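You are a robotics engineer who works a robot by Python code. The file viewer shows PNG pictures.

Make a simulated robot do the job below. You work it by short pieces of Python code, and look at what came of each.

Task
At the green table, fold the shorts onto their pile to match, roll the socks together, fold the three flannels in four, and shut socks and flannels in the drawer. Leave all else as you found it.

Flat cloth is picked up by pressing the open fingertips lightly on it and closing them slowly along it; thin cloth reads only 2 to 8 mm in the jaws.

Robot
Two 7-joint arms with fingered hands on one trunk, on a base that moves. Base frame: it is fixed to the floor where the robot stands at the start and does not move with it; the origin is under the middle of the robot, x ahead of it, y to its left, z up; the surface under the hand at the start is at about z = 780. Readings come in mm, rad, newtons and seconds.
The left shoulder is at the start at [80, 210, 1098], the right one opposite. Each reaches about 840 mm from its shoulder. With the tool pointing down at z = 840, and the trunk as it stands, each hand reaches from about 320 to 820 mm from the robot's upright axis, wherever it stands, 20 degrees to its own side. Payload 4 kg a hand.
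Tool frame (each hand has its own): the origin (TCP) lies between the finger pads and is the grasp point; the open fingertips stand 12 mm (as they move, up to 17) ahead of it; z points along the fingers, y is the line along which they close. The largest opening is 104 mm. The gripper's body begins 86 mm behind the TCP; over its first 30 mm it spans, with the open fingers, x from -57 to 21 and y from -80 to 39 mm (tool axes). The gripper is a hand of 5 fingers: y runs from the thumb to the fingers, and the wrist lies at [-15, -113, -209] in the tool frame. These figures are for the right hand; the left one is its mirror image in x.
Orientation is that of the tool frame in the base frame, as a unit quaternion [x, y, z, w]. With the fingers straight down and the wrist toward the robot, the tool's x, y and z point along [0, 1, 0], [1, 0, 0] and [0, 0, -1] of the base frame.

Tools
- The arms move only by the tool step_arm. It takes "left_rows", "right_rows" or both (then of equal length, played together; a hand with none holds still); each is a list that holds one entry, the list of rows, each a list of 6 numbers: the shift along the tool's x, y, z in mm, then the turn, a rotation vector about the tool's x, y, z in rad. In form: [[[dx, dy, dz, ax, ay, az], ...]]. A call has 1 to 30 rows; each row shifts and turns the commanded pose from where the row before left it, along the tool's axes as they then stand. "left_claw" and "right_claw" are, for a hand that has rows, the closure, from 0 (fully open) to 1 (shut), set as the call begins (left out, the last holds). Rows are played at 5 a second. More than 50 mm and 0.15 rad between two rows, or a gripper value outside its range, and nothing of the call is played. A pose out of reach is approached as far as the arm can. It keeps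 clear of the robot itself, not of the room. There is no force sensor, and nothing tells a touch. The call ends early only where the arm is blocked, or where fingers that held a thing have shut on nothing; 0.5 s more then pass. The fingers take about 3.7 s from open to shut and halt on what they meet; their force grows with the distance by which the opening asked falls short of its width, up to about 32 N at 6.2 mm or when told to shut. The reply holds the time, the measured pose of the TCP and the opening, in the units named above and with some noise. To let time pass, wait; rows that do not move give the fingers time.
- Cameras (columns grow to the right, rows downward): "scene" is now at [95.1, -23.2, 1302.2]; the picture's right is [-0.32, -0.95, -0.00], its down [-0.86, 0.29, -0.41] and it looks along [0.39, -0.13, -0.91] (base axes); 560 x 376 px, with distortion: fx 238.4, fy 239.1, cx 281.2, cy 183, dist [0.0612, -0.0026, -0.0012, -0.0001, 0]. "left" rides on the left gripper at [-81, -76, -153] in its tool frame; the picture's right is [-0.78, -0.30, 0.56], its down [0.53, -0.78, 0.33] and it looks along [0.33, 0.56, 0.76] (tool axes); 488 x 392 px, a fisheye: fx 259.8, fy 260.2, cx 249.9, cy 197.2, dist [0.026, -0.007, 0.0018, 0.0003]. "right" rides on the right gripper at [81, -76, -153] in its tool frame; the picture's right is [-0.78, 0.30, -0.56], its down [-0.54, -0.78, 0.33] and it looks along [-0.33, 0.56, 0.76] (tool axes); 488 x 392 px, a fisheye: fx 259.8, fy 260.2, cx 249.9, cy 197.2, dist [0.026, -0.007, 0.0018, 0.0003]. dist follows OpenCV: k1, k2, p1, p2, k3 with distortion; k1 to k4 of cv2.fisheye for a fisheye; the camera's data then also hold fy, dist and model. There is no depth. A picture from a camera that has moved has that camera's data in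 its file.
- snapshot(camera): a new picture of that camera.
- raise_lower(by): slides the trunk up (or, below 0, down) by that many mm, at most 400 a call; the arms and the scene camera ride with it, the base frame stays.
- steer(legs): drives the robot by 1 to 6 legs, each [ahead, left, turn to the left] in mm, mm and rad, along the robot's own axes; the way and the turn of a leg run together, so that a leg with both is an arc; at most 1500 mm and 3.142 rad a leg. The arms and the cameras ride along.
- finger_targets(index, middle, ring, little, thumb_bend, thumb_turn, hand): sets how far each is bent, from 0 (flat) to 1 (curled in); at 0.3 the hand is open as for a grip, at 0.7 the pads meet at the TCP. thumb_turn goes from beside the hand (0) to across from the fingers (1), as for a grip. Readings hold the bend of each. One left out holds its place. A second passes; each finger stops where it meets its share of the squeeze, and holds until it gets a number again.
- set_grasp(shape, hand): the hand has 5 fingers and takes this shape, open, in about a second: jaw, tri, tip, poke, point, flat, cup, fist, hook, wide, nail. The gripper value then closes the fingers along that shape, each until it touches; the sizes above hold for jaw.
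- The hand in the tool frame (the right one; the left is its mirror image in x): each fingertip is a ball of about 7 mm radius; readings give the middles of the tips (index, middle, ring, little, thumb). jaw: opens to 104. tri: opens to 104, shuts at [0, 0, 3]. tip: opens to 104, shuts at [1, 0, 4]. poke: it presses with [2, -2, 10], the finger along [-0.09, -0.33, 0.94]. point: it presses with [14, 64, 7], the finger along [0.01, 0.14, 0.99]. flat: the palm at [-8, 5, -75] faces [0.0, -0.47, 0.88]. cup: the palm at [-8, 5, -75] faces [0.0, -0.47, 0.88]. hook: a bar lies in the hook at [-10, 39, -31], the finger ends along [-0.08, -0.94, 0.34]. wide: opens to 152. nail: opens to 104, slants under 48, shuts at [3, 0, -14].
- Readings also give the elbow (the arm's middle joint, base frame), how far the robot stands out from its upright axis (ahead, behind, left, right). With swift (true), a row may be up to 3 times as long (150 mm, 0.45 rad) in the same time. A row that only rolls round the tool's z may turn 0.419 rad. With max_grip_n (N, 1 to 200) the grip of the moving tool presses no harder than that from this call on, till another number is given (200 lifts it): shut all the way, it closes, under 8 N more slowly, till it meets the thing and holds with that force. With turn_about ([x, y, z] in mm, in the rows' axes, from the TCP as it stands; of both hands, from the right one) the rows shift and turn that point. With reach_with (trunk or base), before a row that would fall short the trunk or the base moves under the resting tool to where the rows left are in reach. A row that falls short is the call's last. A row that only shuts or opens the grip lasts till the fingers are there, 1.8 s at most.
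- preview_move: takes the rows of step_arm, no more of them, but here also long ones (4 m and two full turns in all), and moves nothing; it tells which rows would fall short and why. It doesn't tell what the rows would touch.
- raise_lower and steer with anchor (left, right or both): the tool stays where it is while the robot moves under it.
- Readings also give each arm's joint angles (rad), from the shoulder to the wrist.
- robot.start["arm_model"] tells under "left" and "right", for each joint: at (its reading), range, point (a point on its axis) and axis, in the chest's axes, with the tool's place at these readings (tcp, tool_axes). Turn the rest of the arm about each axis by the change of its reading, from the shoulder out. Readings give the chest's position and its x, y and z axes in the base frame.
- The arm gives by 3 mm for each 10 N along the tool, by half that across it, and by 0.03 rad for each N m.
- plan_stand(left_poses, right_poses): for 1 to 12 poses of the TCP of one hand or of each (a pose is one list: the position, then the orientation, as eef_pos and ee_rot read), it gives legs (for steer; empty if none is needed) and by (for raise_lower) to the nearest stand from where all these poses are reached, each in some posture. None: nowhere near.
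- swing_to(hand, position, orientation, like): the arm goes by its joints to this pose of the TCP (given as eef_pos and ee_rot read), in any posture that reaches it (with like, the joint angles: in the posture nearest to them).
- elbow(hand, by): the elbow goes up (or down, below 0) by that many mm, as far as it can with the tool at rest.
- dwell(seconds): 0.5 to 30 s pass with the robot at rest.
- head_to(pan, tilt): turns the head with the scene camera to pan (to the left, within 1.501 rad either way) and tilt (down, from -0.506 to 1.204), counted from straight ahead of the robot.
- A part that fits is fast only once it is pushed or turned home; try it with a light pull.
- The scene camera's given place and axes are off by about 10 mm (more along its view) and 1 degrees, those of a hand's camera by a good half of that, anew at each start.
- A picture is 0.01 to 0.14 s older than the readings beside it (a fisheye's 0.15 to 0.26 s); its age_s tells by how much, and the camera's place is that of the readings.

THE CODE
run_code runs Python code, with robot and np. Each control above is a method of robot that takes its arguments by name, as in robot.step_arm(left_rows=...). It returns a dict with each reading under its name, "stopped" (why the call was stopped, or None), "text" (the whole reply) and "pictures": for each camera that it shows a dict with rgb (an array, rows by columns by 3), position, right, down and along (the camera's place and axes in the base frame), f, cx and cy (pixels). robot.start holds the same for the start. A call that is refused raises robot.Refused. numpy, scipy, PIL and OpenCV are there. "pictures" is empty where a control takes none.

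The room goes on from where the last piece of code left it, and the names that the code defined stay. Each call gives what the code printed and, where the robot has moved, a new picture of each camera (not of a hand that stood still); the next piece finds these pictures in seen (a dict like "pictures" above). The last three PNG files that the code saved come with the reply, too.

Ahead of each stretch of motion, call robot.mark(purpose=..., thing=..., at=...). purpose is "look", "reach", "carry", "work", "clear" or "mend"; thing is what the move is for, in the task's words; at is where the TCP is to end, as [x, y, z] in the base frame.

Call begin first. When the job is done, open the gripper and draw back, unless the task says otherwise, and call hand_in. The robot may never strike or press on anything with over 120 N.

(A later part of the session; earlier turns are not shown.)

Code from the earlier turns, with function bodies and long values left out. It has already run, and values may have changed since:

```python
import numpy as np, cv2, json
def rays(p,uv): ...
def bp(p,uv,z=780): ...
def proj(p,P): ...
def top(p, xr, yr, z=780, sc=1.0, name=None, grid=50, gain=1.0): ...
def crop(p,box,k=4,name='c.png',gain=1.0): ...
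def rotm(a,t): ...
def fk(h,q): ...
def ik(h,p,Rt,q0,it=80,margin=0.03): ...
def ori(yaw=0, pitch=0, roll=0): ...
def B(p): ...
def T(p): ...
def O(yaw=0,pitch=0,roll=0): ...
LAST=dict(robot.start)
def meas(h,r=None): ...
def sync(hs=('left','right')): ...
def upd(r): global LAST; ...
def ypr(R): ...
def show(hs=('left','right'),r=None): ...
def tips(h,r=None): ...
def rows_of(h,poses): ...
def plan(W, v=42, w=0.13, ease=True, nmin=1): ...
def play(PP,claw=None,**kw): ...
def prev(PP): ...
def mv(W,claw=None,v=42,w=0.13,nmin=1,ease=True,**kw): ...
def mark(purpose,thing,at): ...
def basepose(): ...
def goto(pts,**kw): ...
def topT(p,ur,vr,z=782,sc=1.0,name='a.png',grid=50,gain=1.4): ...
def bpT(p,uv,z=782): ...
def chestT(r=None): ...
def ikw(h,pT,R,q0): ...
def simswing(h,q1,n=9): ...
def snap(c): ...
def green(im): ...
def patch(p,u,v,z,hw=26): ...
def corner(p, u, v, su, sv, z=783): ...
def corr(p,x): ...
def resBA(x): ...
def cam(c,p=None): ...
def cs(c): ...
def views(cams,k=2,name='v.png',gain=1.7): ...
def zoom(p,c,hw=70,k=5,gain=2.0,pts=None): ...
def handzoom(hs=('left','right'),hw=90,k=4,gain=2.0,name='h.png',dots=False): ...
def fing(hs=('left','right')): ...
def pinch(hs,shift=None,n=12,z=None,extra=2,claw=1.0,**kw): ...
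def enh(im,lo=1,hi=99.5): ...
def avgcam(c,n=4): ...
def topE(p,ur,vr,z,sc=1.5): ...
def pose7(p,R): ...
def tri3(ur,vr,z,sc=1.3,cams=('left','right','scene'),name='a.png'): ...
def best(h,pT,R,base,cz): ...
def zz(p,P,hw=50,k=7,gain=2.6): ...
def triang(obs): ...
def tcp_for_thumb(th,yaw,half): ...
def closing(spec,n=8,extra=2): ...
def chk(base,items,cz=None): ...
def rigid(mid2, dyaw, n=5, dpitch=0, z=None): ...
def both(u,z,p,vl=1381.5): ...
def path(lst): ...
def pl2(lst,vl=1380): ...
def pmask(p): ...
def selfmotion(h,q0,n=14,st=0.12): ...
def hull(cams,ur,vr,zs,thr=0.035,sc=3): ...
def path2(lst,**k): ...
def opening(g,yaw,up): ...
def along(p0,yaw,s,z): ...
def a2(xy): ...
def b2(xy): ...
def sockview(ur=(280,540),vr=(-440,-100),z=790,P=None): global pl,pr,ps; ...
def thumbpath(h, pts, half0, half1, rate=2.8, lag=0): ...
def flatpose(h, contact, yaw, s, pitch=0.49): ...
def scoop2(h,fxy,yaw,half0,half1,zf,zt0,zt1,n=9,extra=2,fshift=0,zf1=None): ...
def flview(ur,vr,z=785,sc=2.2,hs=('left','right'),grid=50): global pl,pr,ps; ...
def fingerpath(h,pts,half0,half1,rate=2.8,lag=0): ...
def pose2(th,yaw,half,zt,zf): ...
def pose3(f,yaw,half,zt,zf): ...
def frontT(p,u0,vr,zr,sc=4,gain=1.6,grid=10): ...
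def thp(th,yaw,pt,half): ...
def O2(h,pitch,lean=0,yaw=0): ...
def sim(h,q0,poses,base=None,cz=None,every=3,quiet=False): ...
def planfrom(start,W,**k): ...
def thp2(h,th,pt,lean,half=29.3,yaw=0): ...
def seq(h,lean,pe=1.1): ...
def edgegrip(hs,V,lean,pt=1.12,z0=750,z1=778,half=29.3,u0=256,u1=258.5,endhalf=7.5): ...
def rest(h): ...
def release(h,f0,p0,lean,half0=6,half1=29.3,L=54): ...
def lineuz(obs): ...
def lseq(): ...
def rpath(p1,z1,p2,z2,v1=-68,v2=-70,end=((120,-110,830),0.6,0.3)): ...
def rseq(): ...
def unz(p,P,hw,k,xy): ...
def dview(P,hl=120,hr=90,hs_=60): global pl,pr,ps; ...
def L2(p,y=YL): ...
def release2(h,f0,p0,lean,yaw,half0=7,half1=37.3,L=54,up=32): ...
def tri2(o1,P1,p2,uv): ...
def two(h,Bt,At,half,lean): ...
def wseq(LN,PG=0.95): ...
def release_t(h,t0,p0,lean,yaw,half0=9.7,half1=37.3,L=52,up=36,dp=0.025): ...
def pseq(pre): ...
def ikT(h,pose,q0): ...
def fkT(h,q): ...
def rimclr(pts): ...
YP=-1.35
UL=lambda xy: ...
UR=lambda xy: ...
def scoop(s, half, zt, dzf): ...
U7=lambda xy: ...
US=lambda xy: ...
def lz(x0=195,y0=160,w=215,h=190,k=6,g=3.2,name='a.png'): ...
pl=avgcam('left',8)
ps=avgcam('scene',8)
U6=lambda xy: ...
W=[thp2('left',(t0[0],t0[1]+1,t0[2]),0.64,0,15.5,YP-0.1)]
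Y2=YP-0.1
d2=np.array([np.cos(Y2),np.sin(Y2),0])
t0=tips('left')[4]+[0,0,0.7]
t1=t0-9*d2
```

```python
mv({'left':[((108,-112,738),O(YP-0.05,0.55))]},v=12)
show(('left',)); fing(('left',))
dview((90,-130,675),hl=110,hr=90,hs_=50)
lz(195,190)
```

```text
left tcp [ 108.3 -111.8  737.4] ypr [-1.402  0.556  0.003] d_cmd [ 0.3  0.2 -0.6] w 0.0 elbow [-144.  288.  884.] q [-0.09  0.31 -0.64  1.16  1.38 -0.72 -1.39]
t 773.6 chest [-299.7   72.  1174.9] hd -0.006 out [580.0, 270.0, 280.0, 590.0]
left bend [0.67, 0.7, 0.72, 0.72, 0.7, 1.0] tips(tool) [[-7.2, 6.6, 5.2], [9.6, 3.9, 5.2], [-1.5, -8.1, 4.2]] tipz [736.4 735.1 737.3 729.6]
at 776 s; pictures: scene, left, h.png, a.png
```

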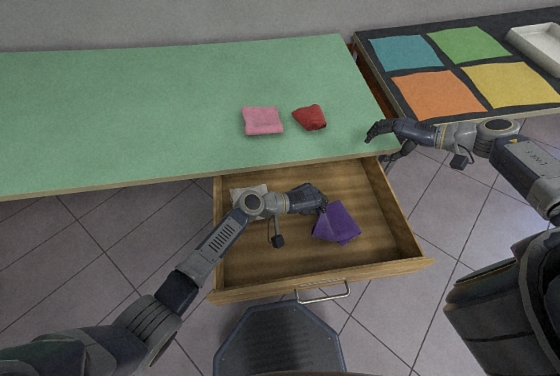

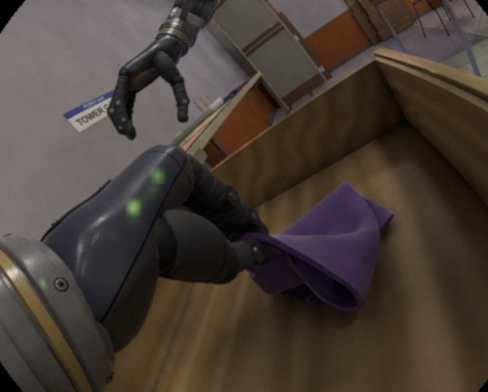

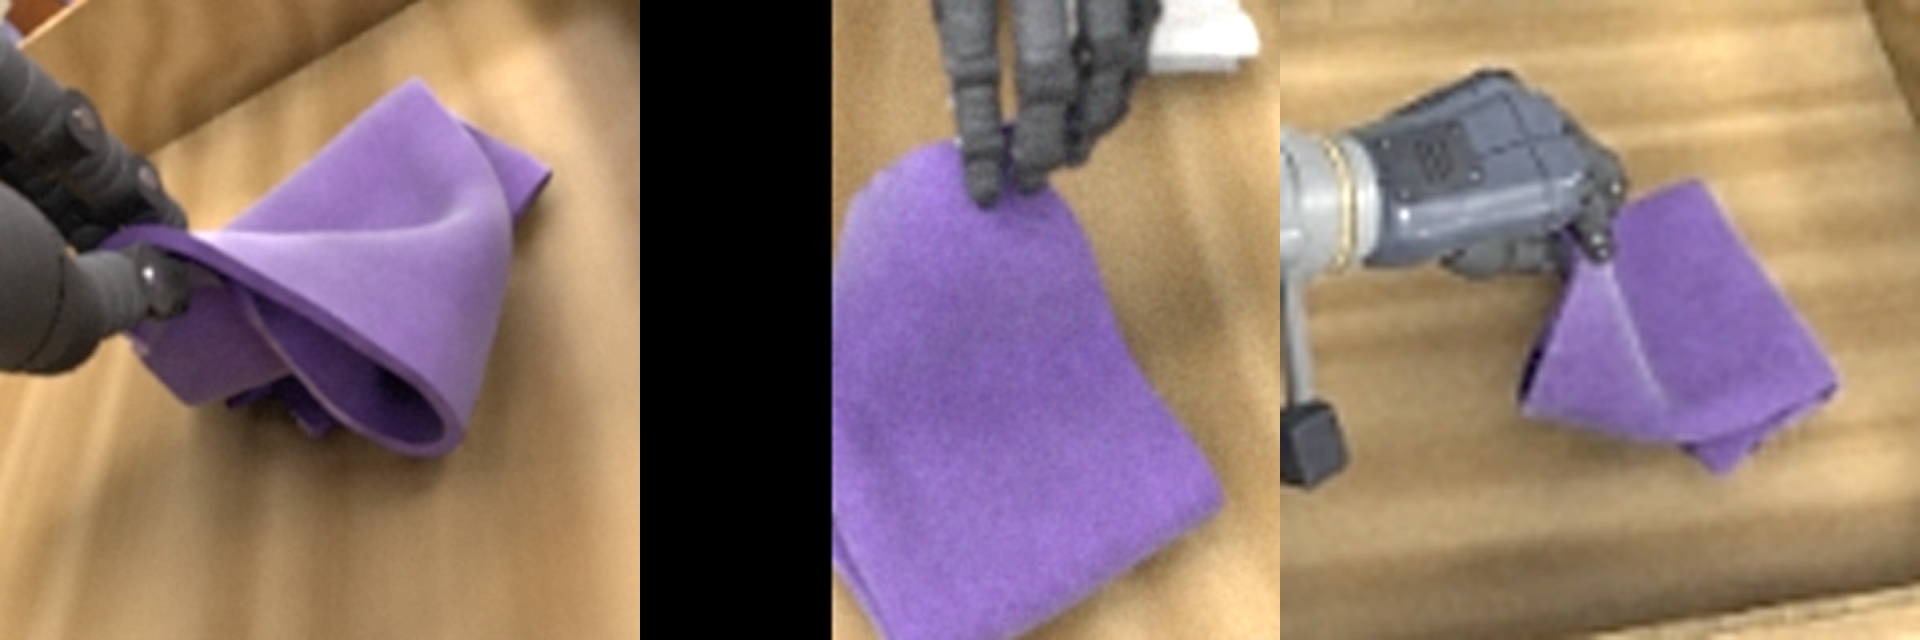

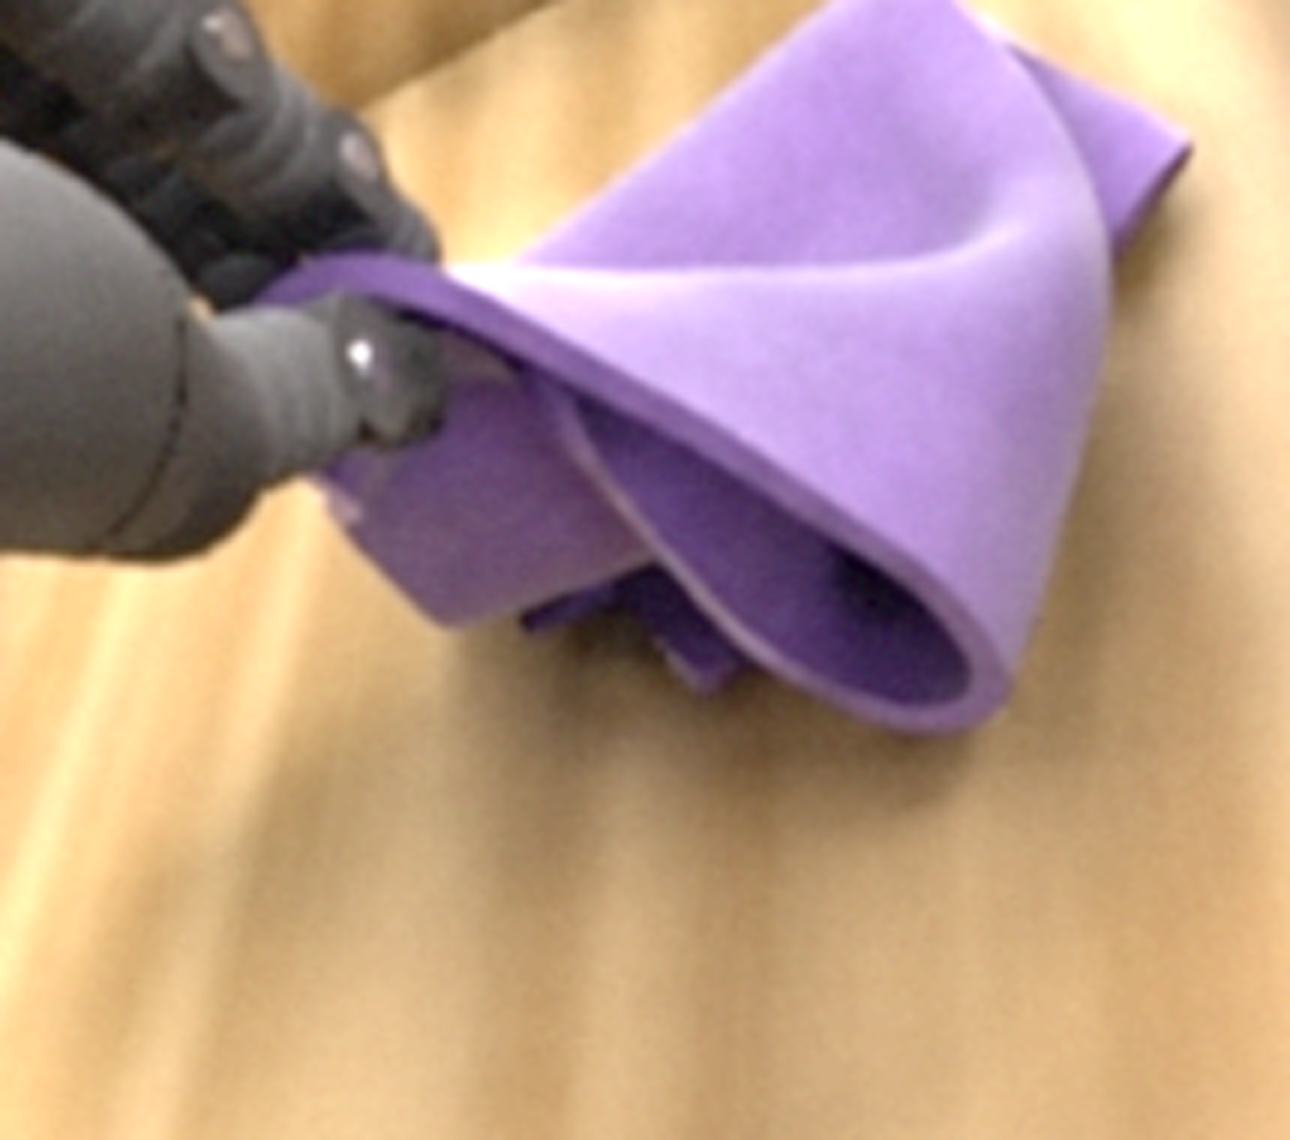

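```python
W=[((112,-140,800),O(YP,0.42)),((118,-160,872),O(YP,0.34))]
mark('mend','purple flannel',W[-1][0])
mv({'left':W},v=16)
show(('left',)); fing(('left',))
dview((90,-160,690),hl=120,hr=130,hs_=55)
topT(pl,(-60,200),(-300,-50),z=649,sc=3.5,name='b.png',grid=25,gain=2.8)
```

```text
left tcp [ 118.  -160.2  871.7] ypr [-1.351e+00  3.430e-01  1.000e-03] d_cmd [ 0.  -0.2 -0.3] w 0.0 elbow [-61. 253. 922.] q [-0.26  0.62 -0.67  1.4   0.78 -0.96 -0.45]
t 778.7 chest [-299.5   71.7 1174.9] hd -0.006 out [580.0, 270.0, 290.0, 590.0]
left bend [0.67, 0.7, 0.72, 0.72, 0.7, 1.0] tips(tool) [[-7.2, 6.6, 5.2], [9.6, 3.9, 5.2], [-1.5, -8.1, 4.2]] tipz [869.  868.1 871.6 865. ]
at 779 s; pictures: scene, left, h.png, b.png
```

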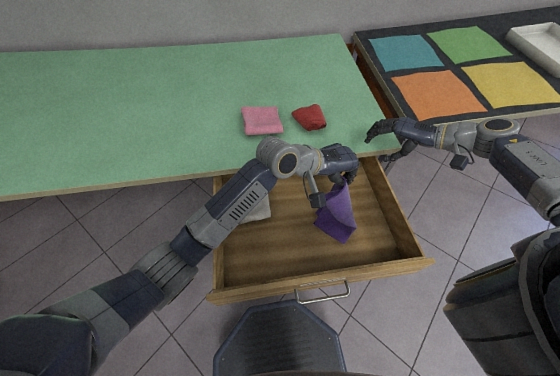

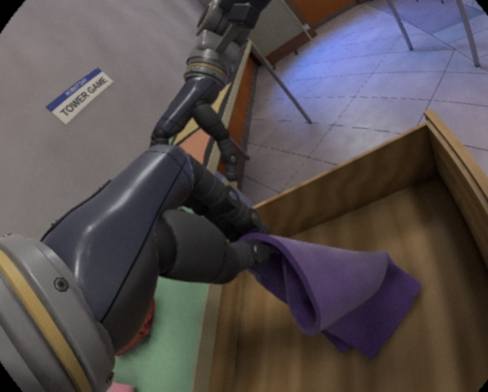

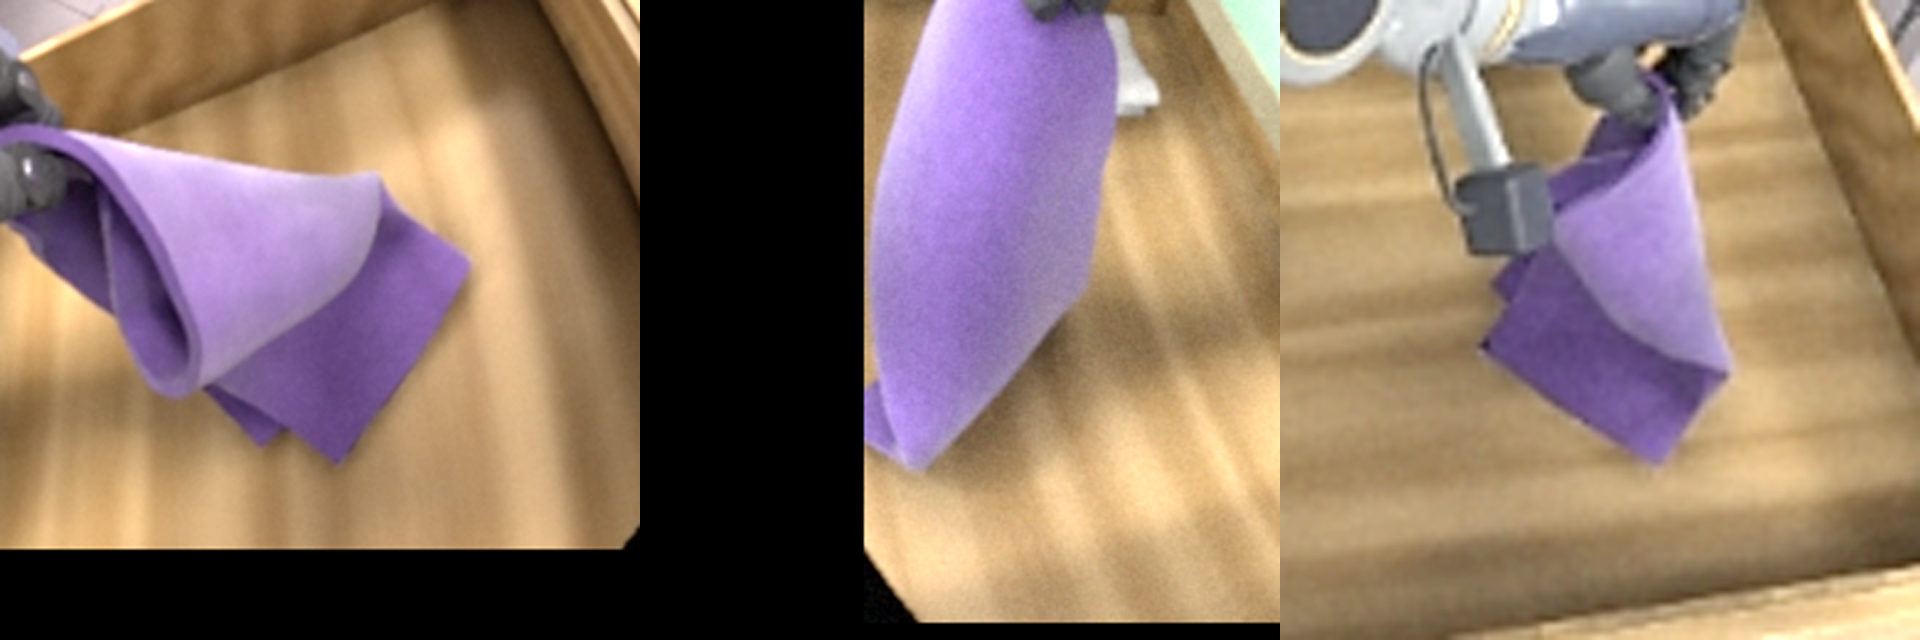

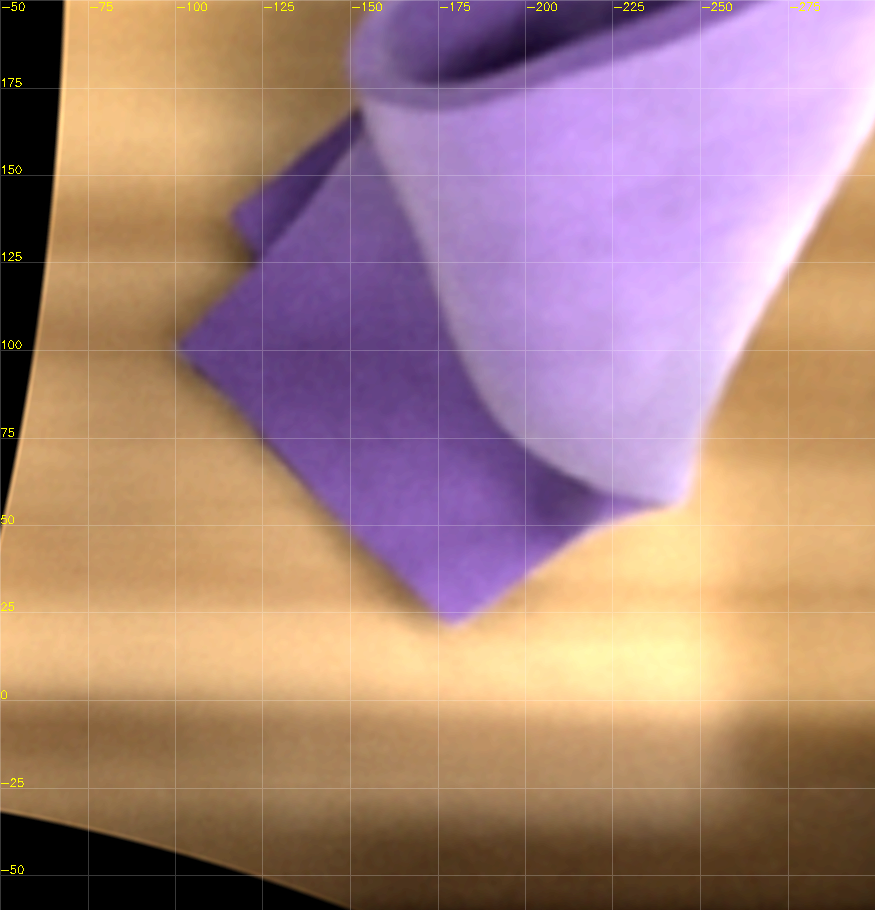

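```python
mv({'left':[((135,-178,906),O(YP,0.34))]},v=10)
show(('left',)); fing(('left',))
dview((100,-160,690),hl=100,hr=130,hs_=55)
topT(pl,(-60,200),(-300,-50),z=649,sc=3.5,name='b.png',grid=25,gain=2.8)
```

```text
left tcp [ 135.  -178.5  904.9] ypr [-1.351e+00  3.430e-01  1.000e-03] d_cmd [ 0.  -0.5 -1.1] w 0.0 elbow [-35. 235. 944.] q [-0.31  0.74 -0.65  1.33  0.8  -1.   -0.4 ]
t 780.8 chest [-299.4   71.5 1174.9] hd -0.006 out [580.0, 270.0, 290.0, 590.0]
left bend [0.67, 0.7, 0.72, 0.72, 0.7, 1.0] tips(tool) [[-7.2, 6.6, 5.2], [9.6, 3.9, 5.2], [-1.5, -8.1, 4.2]] tipz [902.2 901.3 904.8 898.2]
at 782 s; pictures: scene, left, h.png, b.png
```

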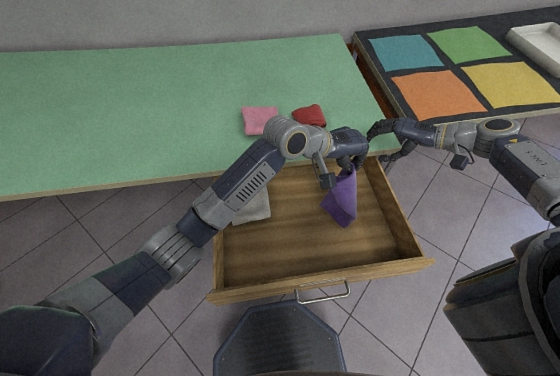

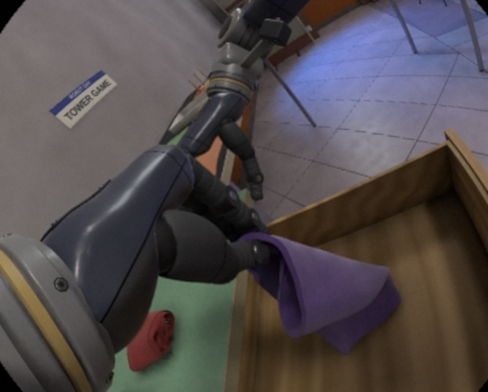

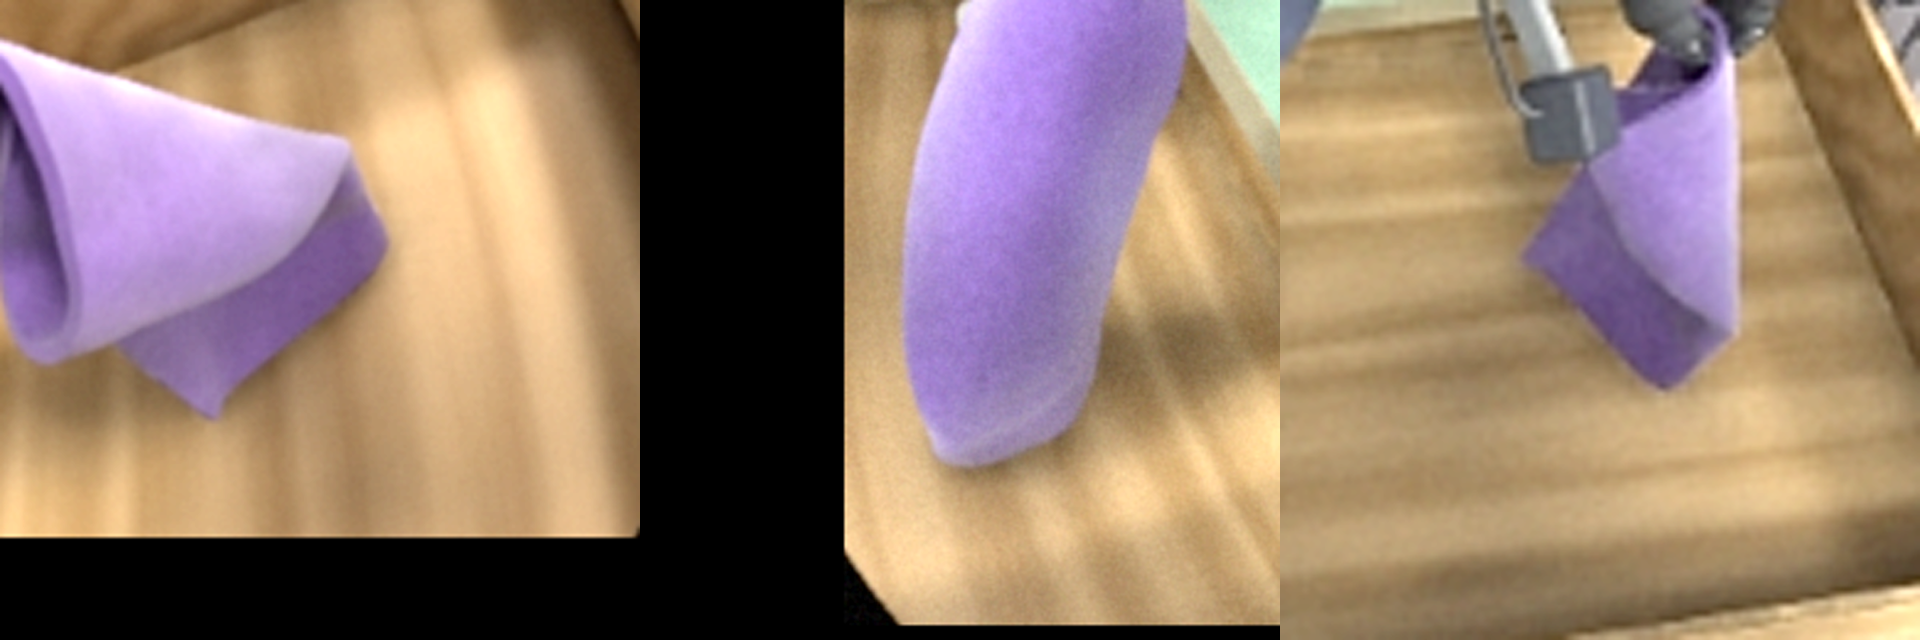

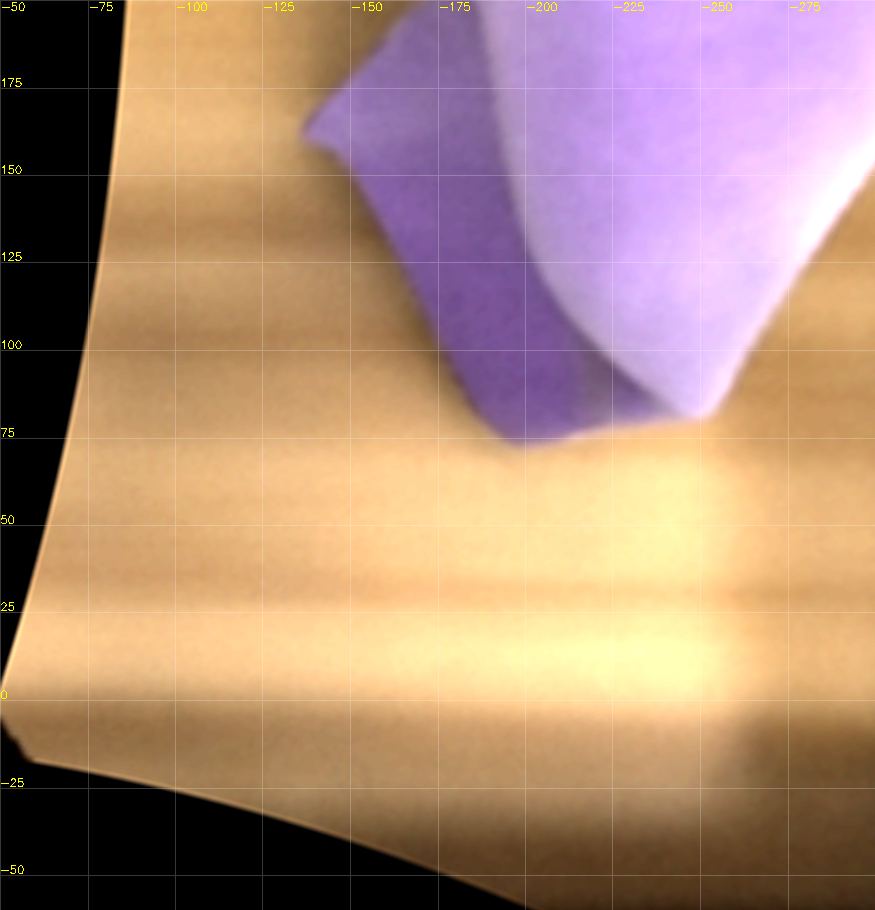

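```python
W=[((140,-212,876),O(YP,0.36)),((138,-230,835),O(YP,0.38))]
mark('mend','purple flannel',W[-1][0])
mv({'left':W},v=12)
show(('left',)); fing(('left',))
dview((110,-190,680),hl=110,hr=130,hs_=55)
topT(pl,(-20,240),(-320,-70),z=649,sc=3.5,name='b.png',grid=25,gain=2.8)
```

```text
left tcp [ 139.2 -229.9  833.6] ypr [-1.35   0.375 -0.002] d_cmd [ 1.2  0.1 -1.4] w 0.0 elbow [-43. 207. 945.] q [-0.46  0.75 -0.64  1.02  0.89 -0.71 -0.56]
t 783.8 chest [-299.4   71.4 1174.9] hd -0.006 out [580.0, 270.0, 290.0, 590.0]
left bend [0.67, 0.7, 0.72, 0.72, 0.7, 1.0] tips(tool) [[-7.2, 6.6, 5.2], [9.6, 3.9, 5.2], [-1.5, -8.1, 4.2]] tipz [831.2 830.2 833.4 826.7]
at 784 s; pictures: scene, left, h.png, b.png
```

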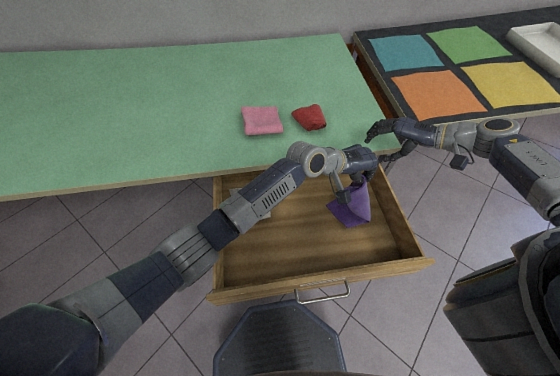

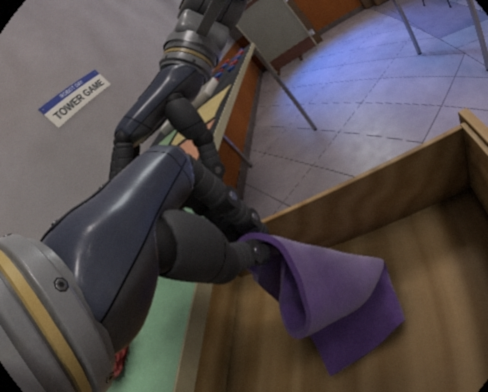

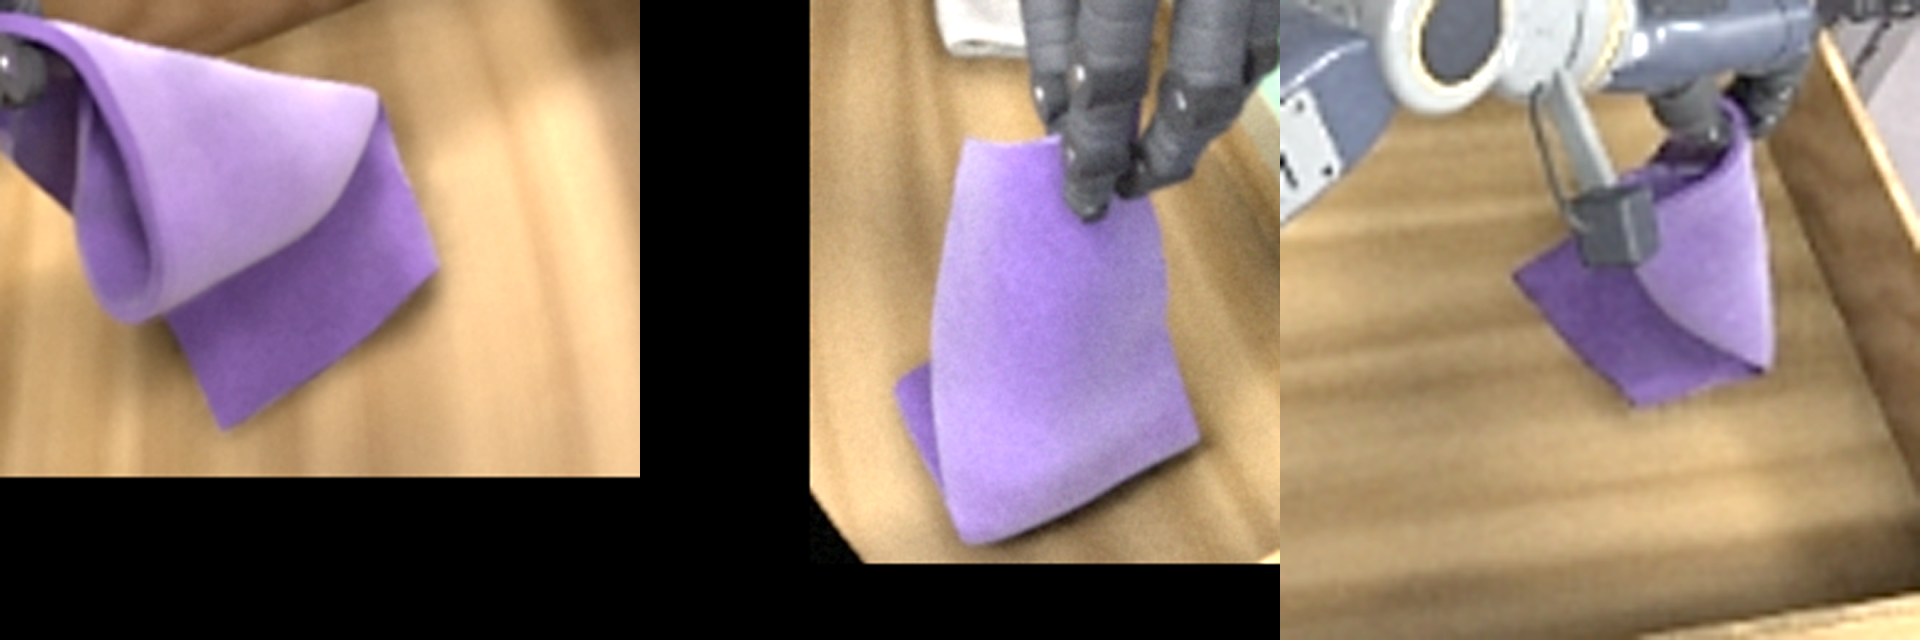

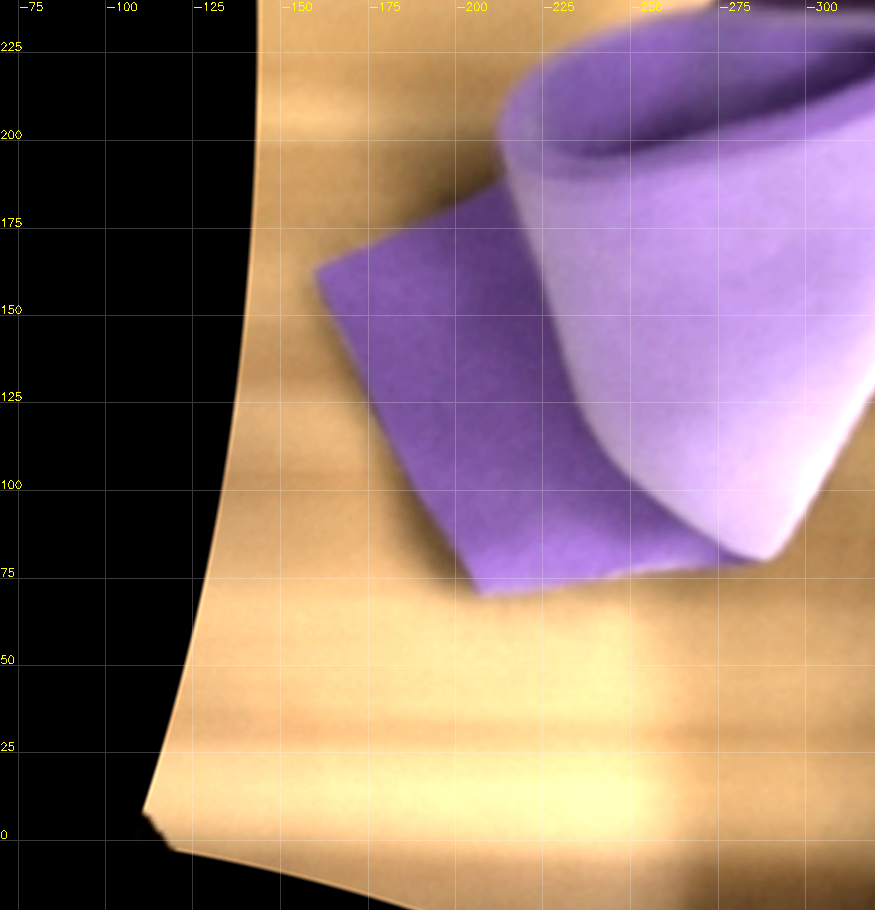

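```python
pl=avgcam('left',8); pr=avgcam('right',8); ps=avgcam('scene',8)
topT(ps,(20,260),(-340,-110),z=652,sc=3.5,name='a.png',grid=25,gain=2.2)
topT(pr,(20,260),(-340,-110),z=652,sc=3.5,name='b.png',grid=25,gain=2.8)
lz(235,220,185,170,6,3.6,name='c.png')
```

```text
at 784 s; pictures: a.png, b.png, c.png
```

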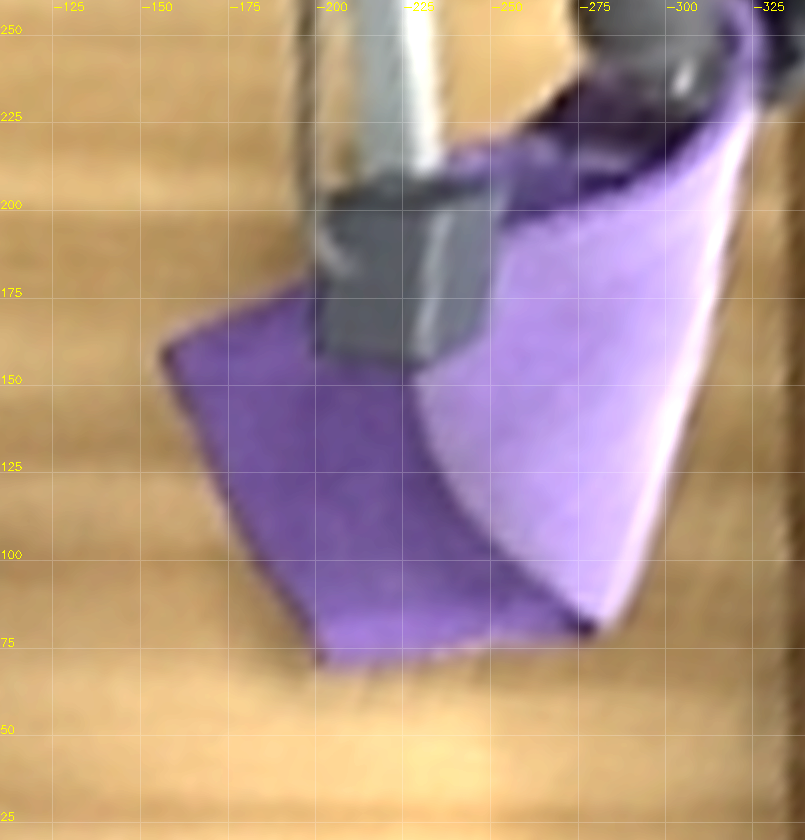

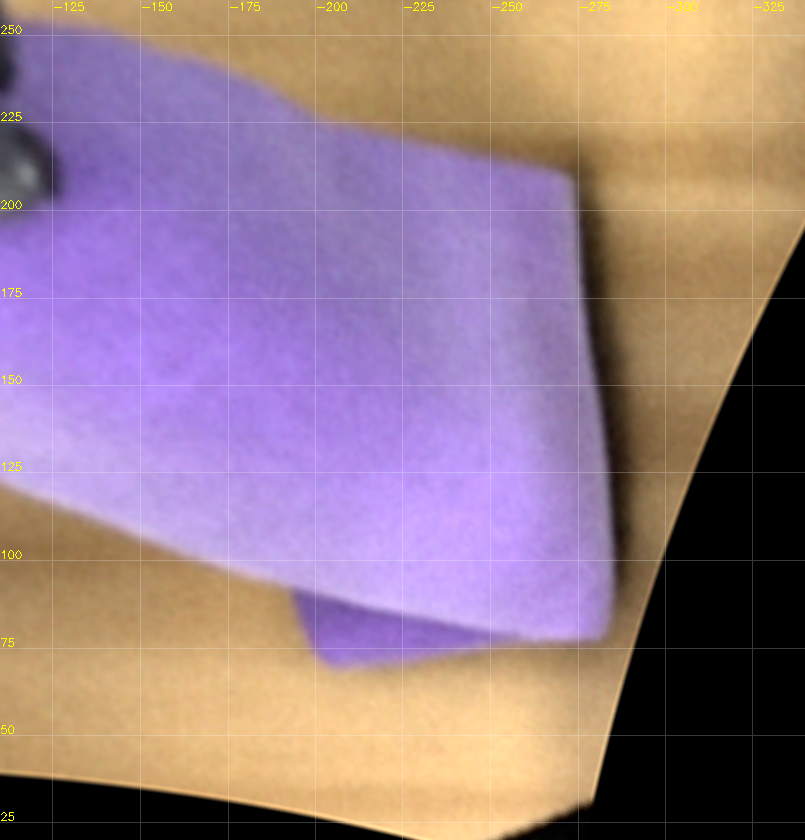

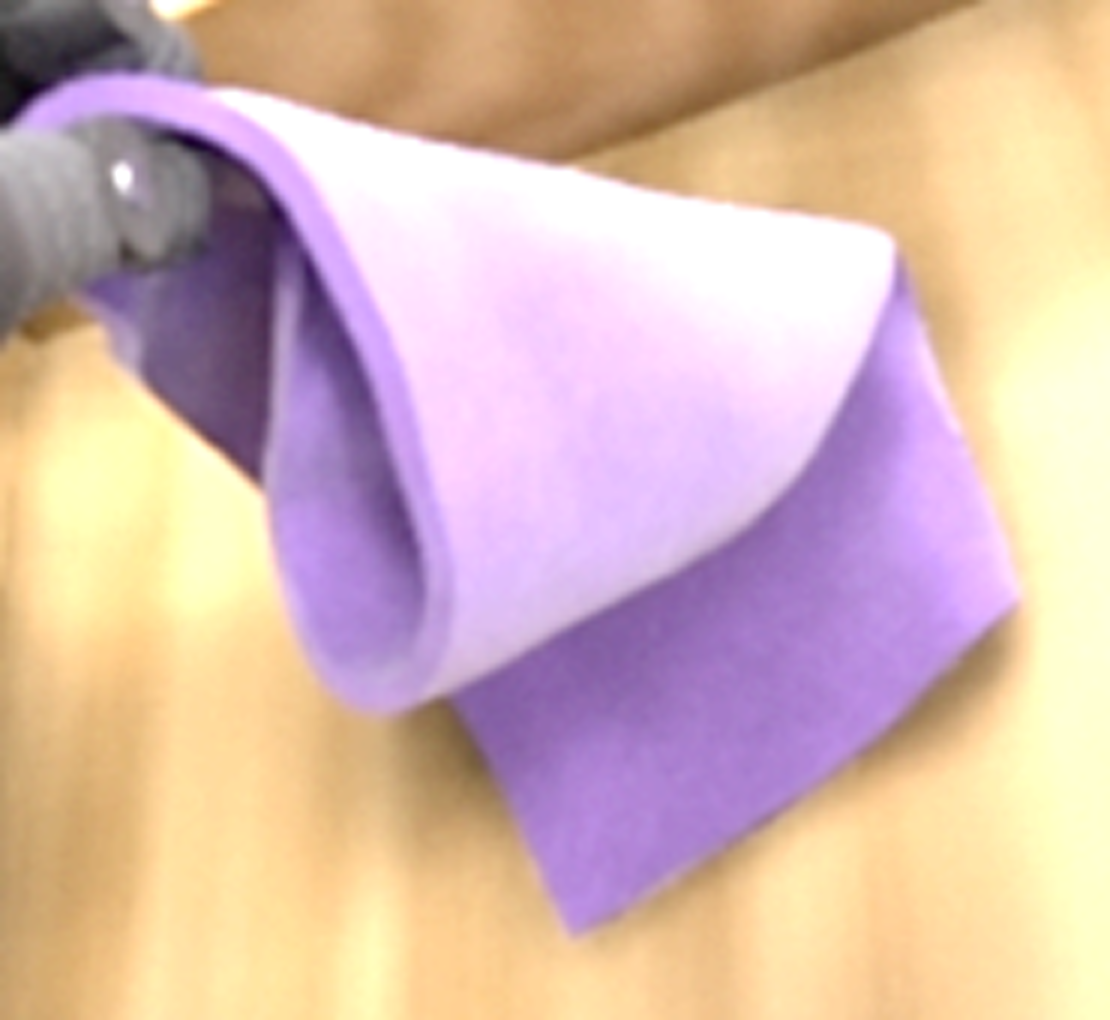

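```python
W=[((146,-205,795),O(YP,0.42)),((152,-150,762),O(YP,0.5)),((155,-105,735),O(YP,0.55))]
mark('mend','purple flannel',W[-1][0])
mv({'left':W},v=16)
show(('left',)); fing(('left',))
dview((130,-170,670),hl=120,hr=100,hs_=50)
lz(195,180)
topT(ps,(0,260),(-320,-30),z=655,sc=3,name='b.png',grid=25,gain=2.0)
```

```text
left tcp [ 155.1 -105.   734.4] ypr [-1.347e+00  5.440e-01  1.000e-03] d_cmd [ 0.1 -0.  -0.6] w 0.0 elbow [-119.  275.  892.] q [-0.17  0.4  -0.51  1.02  1.41 -0.73 -1.43]
t 787.2 chest [-299.6   72.  1174.9] hd -0.006 out [580.0, 270.0, 280.0, 590.0]
left bend [0.67, 0.7, 0.72, 0.72, 0.7, 1.0] tips(tool) [[-7.2, 6.6, 5.2], [9.6, 3.9, 5.2], [-1.5, -8.1, 4.2]] tipz [733.4 732.  734.3 726.6]
at 788 s; pictures: scene, left, h.png, a.png, b.png
```

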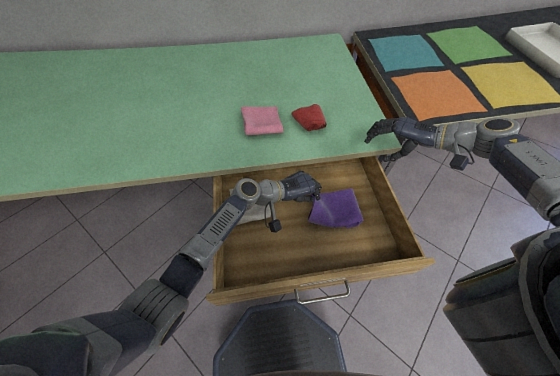

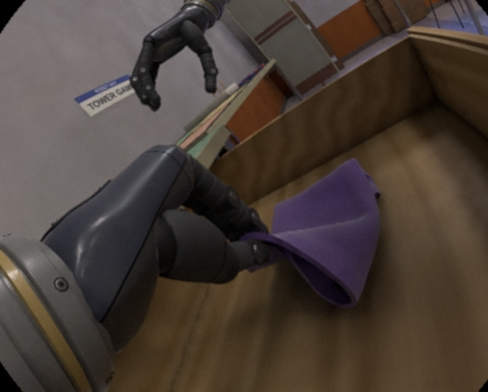

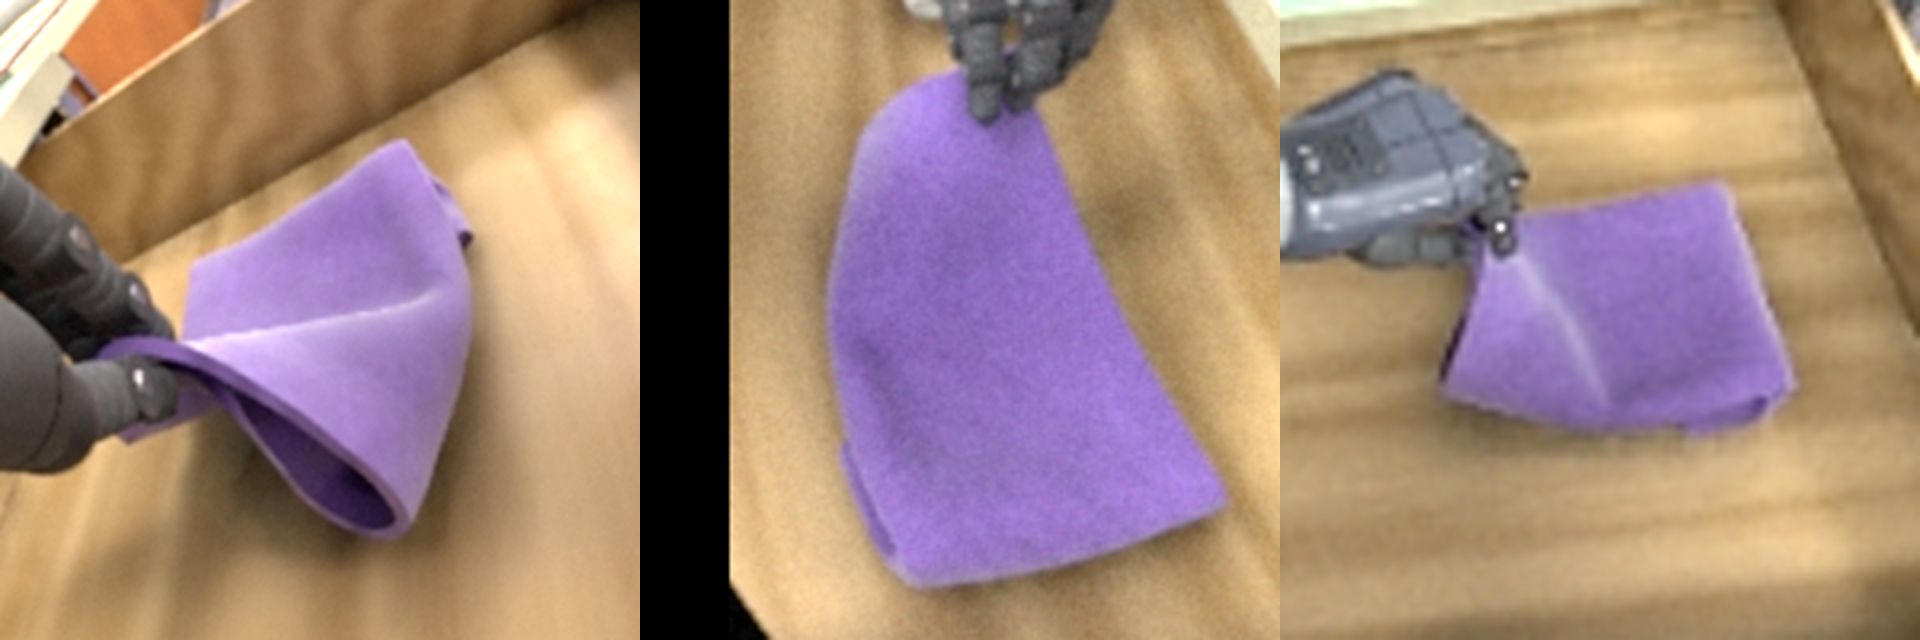

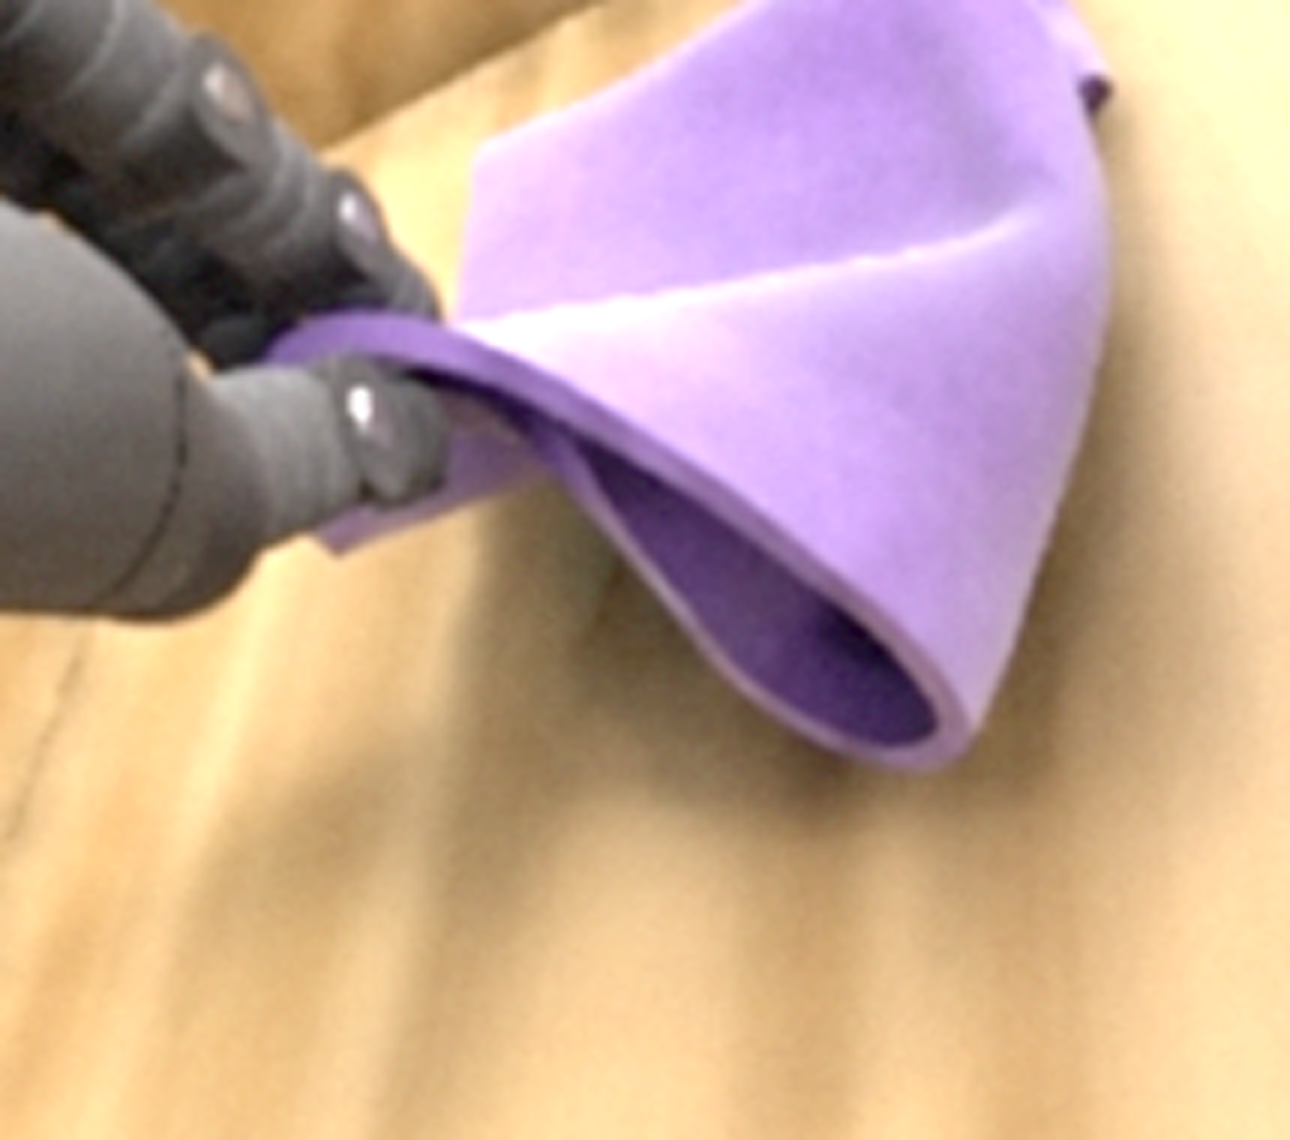

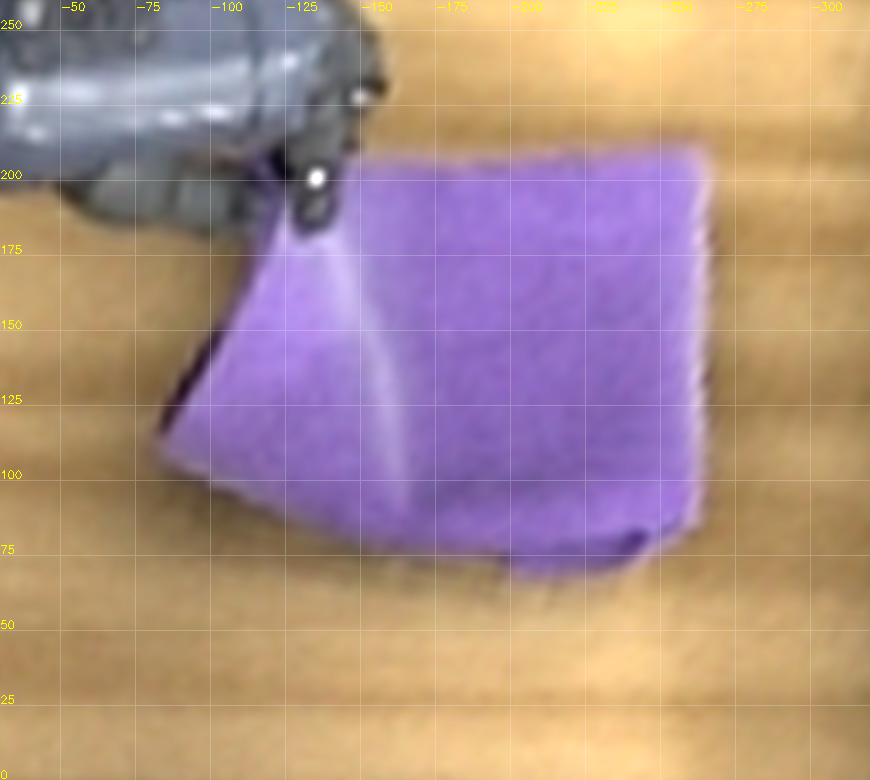

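```python
W=[((135,-50,738),O(-1.28,0.5)),((105,5,742),O(-1.2,0.45))]
PP=plan({'left':W+[((85,45,735),O(-1.15,0.4)),((115,55,662),O(-1.15,0.38))]},v=16); print(sim('left',LAST['left_joint angles'],PP['left'],every=4))
mark('mend','purple flannel',W[-1][0])
mv({'left':W},v=16)
show(('left',)); fing(('left',))
dview((120,-120,665),hl=120,hr=110,hs_=60)
topT(ps,(-40,260),(-300,60),z=655,sc=2.6,name='b.png',grid=25,gain=2.0)
topT(pr,(-40,260),(-300,60),z=655,sc=2.6,name='a.png',grid=25,gain=2.8)
```

```text
left 3 [137. -55. 738.] [-0.02  0.24 -0.51  1.24  1.21 -0.8  -1.31] el [-165.  291.  880.] e 0.0 m 1.21
   left 7 [108.   0. 742.] [ 0.11  0.03 -0.46  1.49  1.02 -0.92 -1.24] el [-229.  291.  875.] e 0.0 m 1.07
   left 11 [ 87.  49. 724.] [ 0.19 -0.1  -0.38  1.58  0.95 -1.   -1.31] el [-270.  281.  879.] e 0.3 m 0.98
   left 15 [111.  55. 669.] [ 0.19  0.   -0.38  1.32  1.07 -0.91 -1.47] el [-240.  287.  875.] e 0.0 m 1.09
   left 16 [115.  55. 662.] [ 0.18  0.02 -0.39  1.28  1.09 -0.9  -1.49] el [-234.  288.  875.] e 0.2 m 1.11
(array([ 0.18474821,  0.01884192, -0.38591762,  1.28481683,  1.09074757,
       -0.90101903, -1.48655362]), np.float64(0.95), np.float64(0.3))
left tcp [105.3   5.7 741.5] ypr [-1.199  0.451  0.002] d_cmd [ 0.3  0.7 -0.5] w 0.0 elbow [-237.  290.  875.] q [ 0.15  0.01 -0.48  1.52  1.01 -0.93 -1.25]
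t 790.0 chest [-300.2   72.3 1175.1] hd -0.006 out [580.0, 270.0, 280.0, 590.0]
left bend [0.67, 0.7, 0.72, 0.72, 0.7, 1.0] tips(tool) [[-7.2, 6.6, 5.2], [9.6, 3.9, 5.2], [-1.5, -8.1, 4.2]] tipz [739.7 738.5 741.4 734.2]
at 792 s; pictures: scene, left, h.png, b.png, a.png
```

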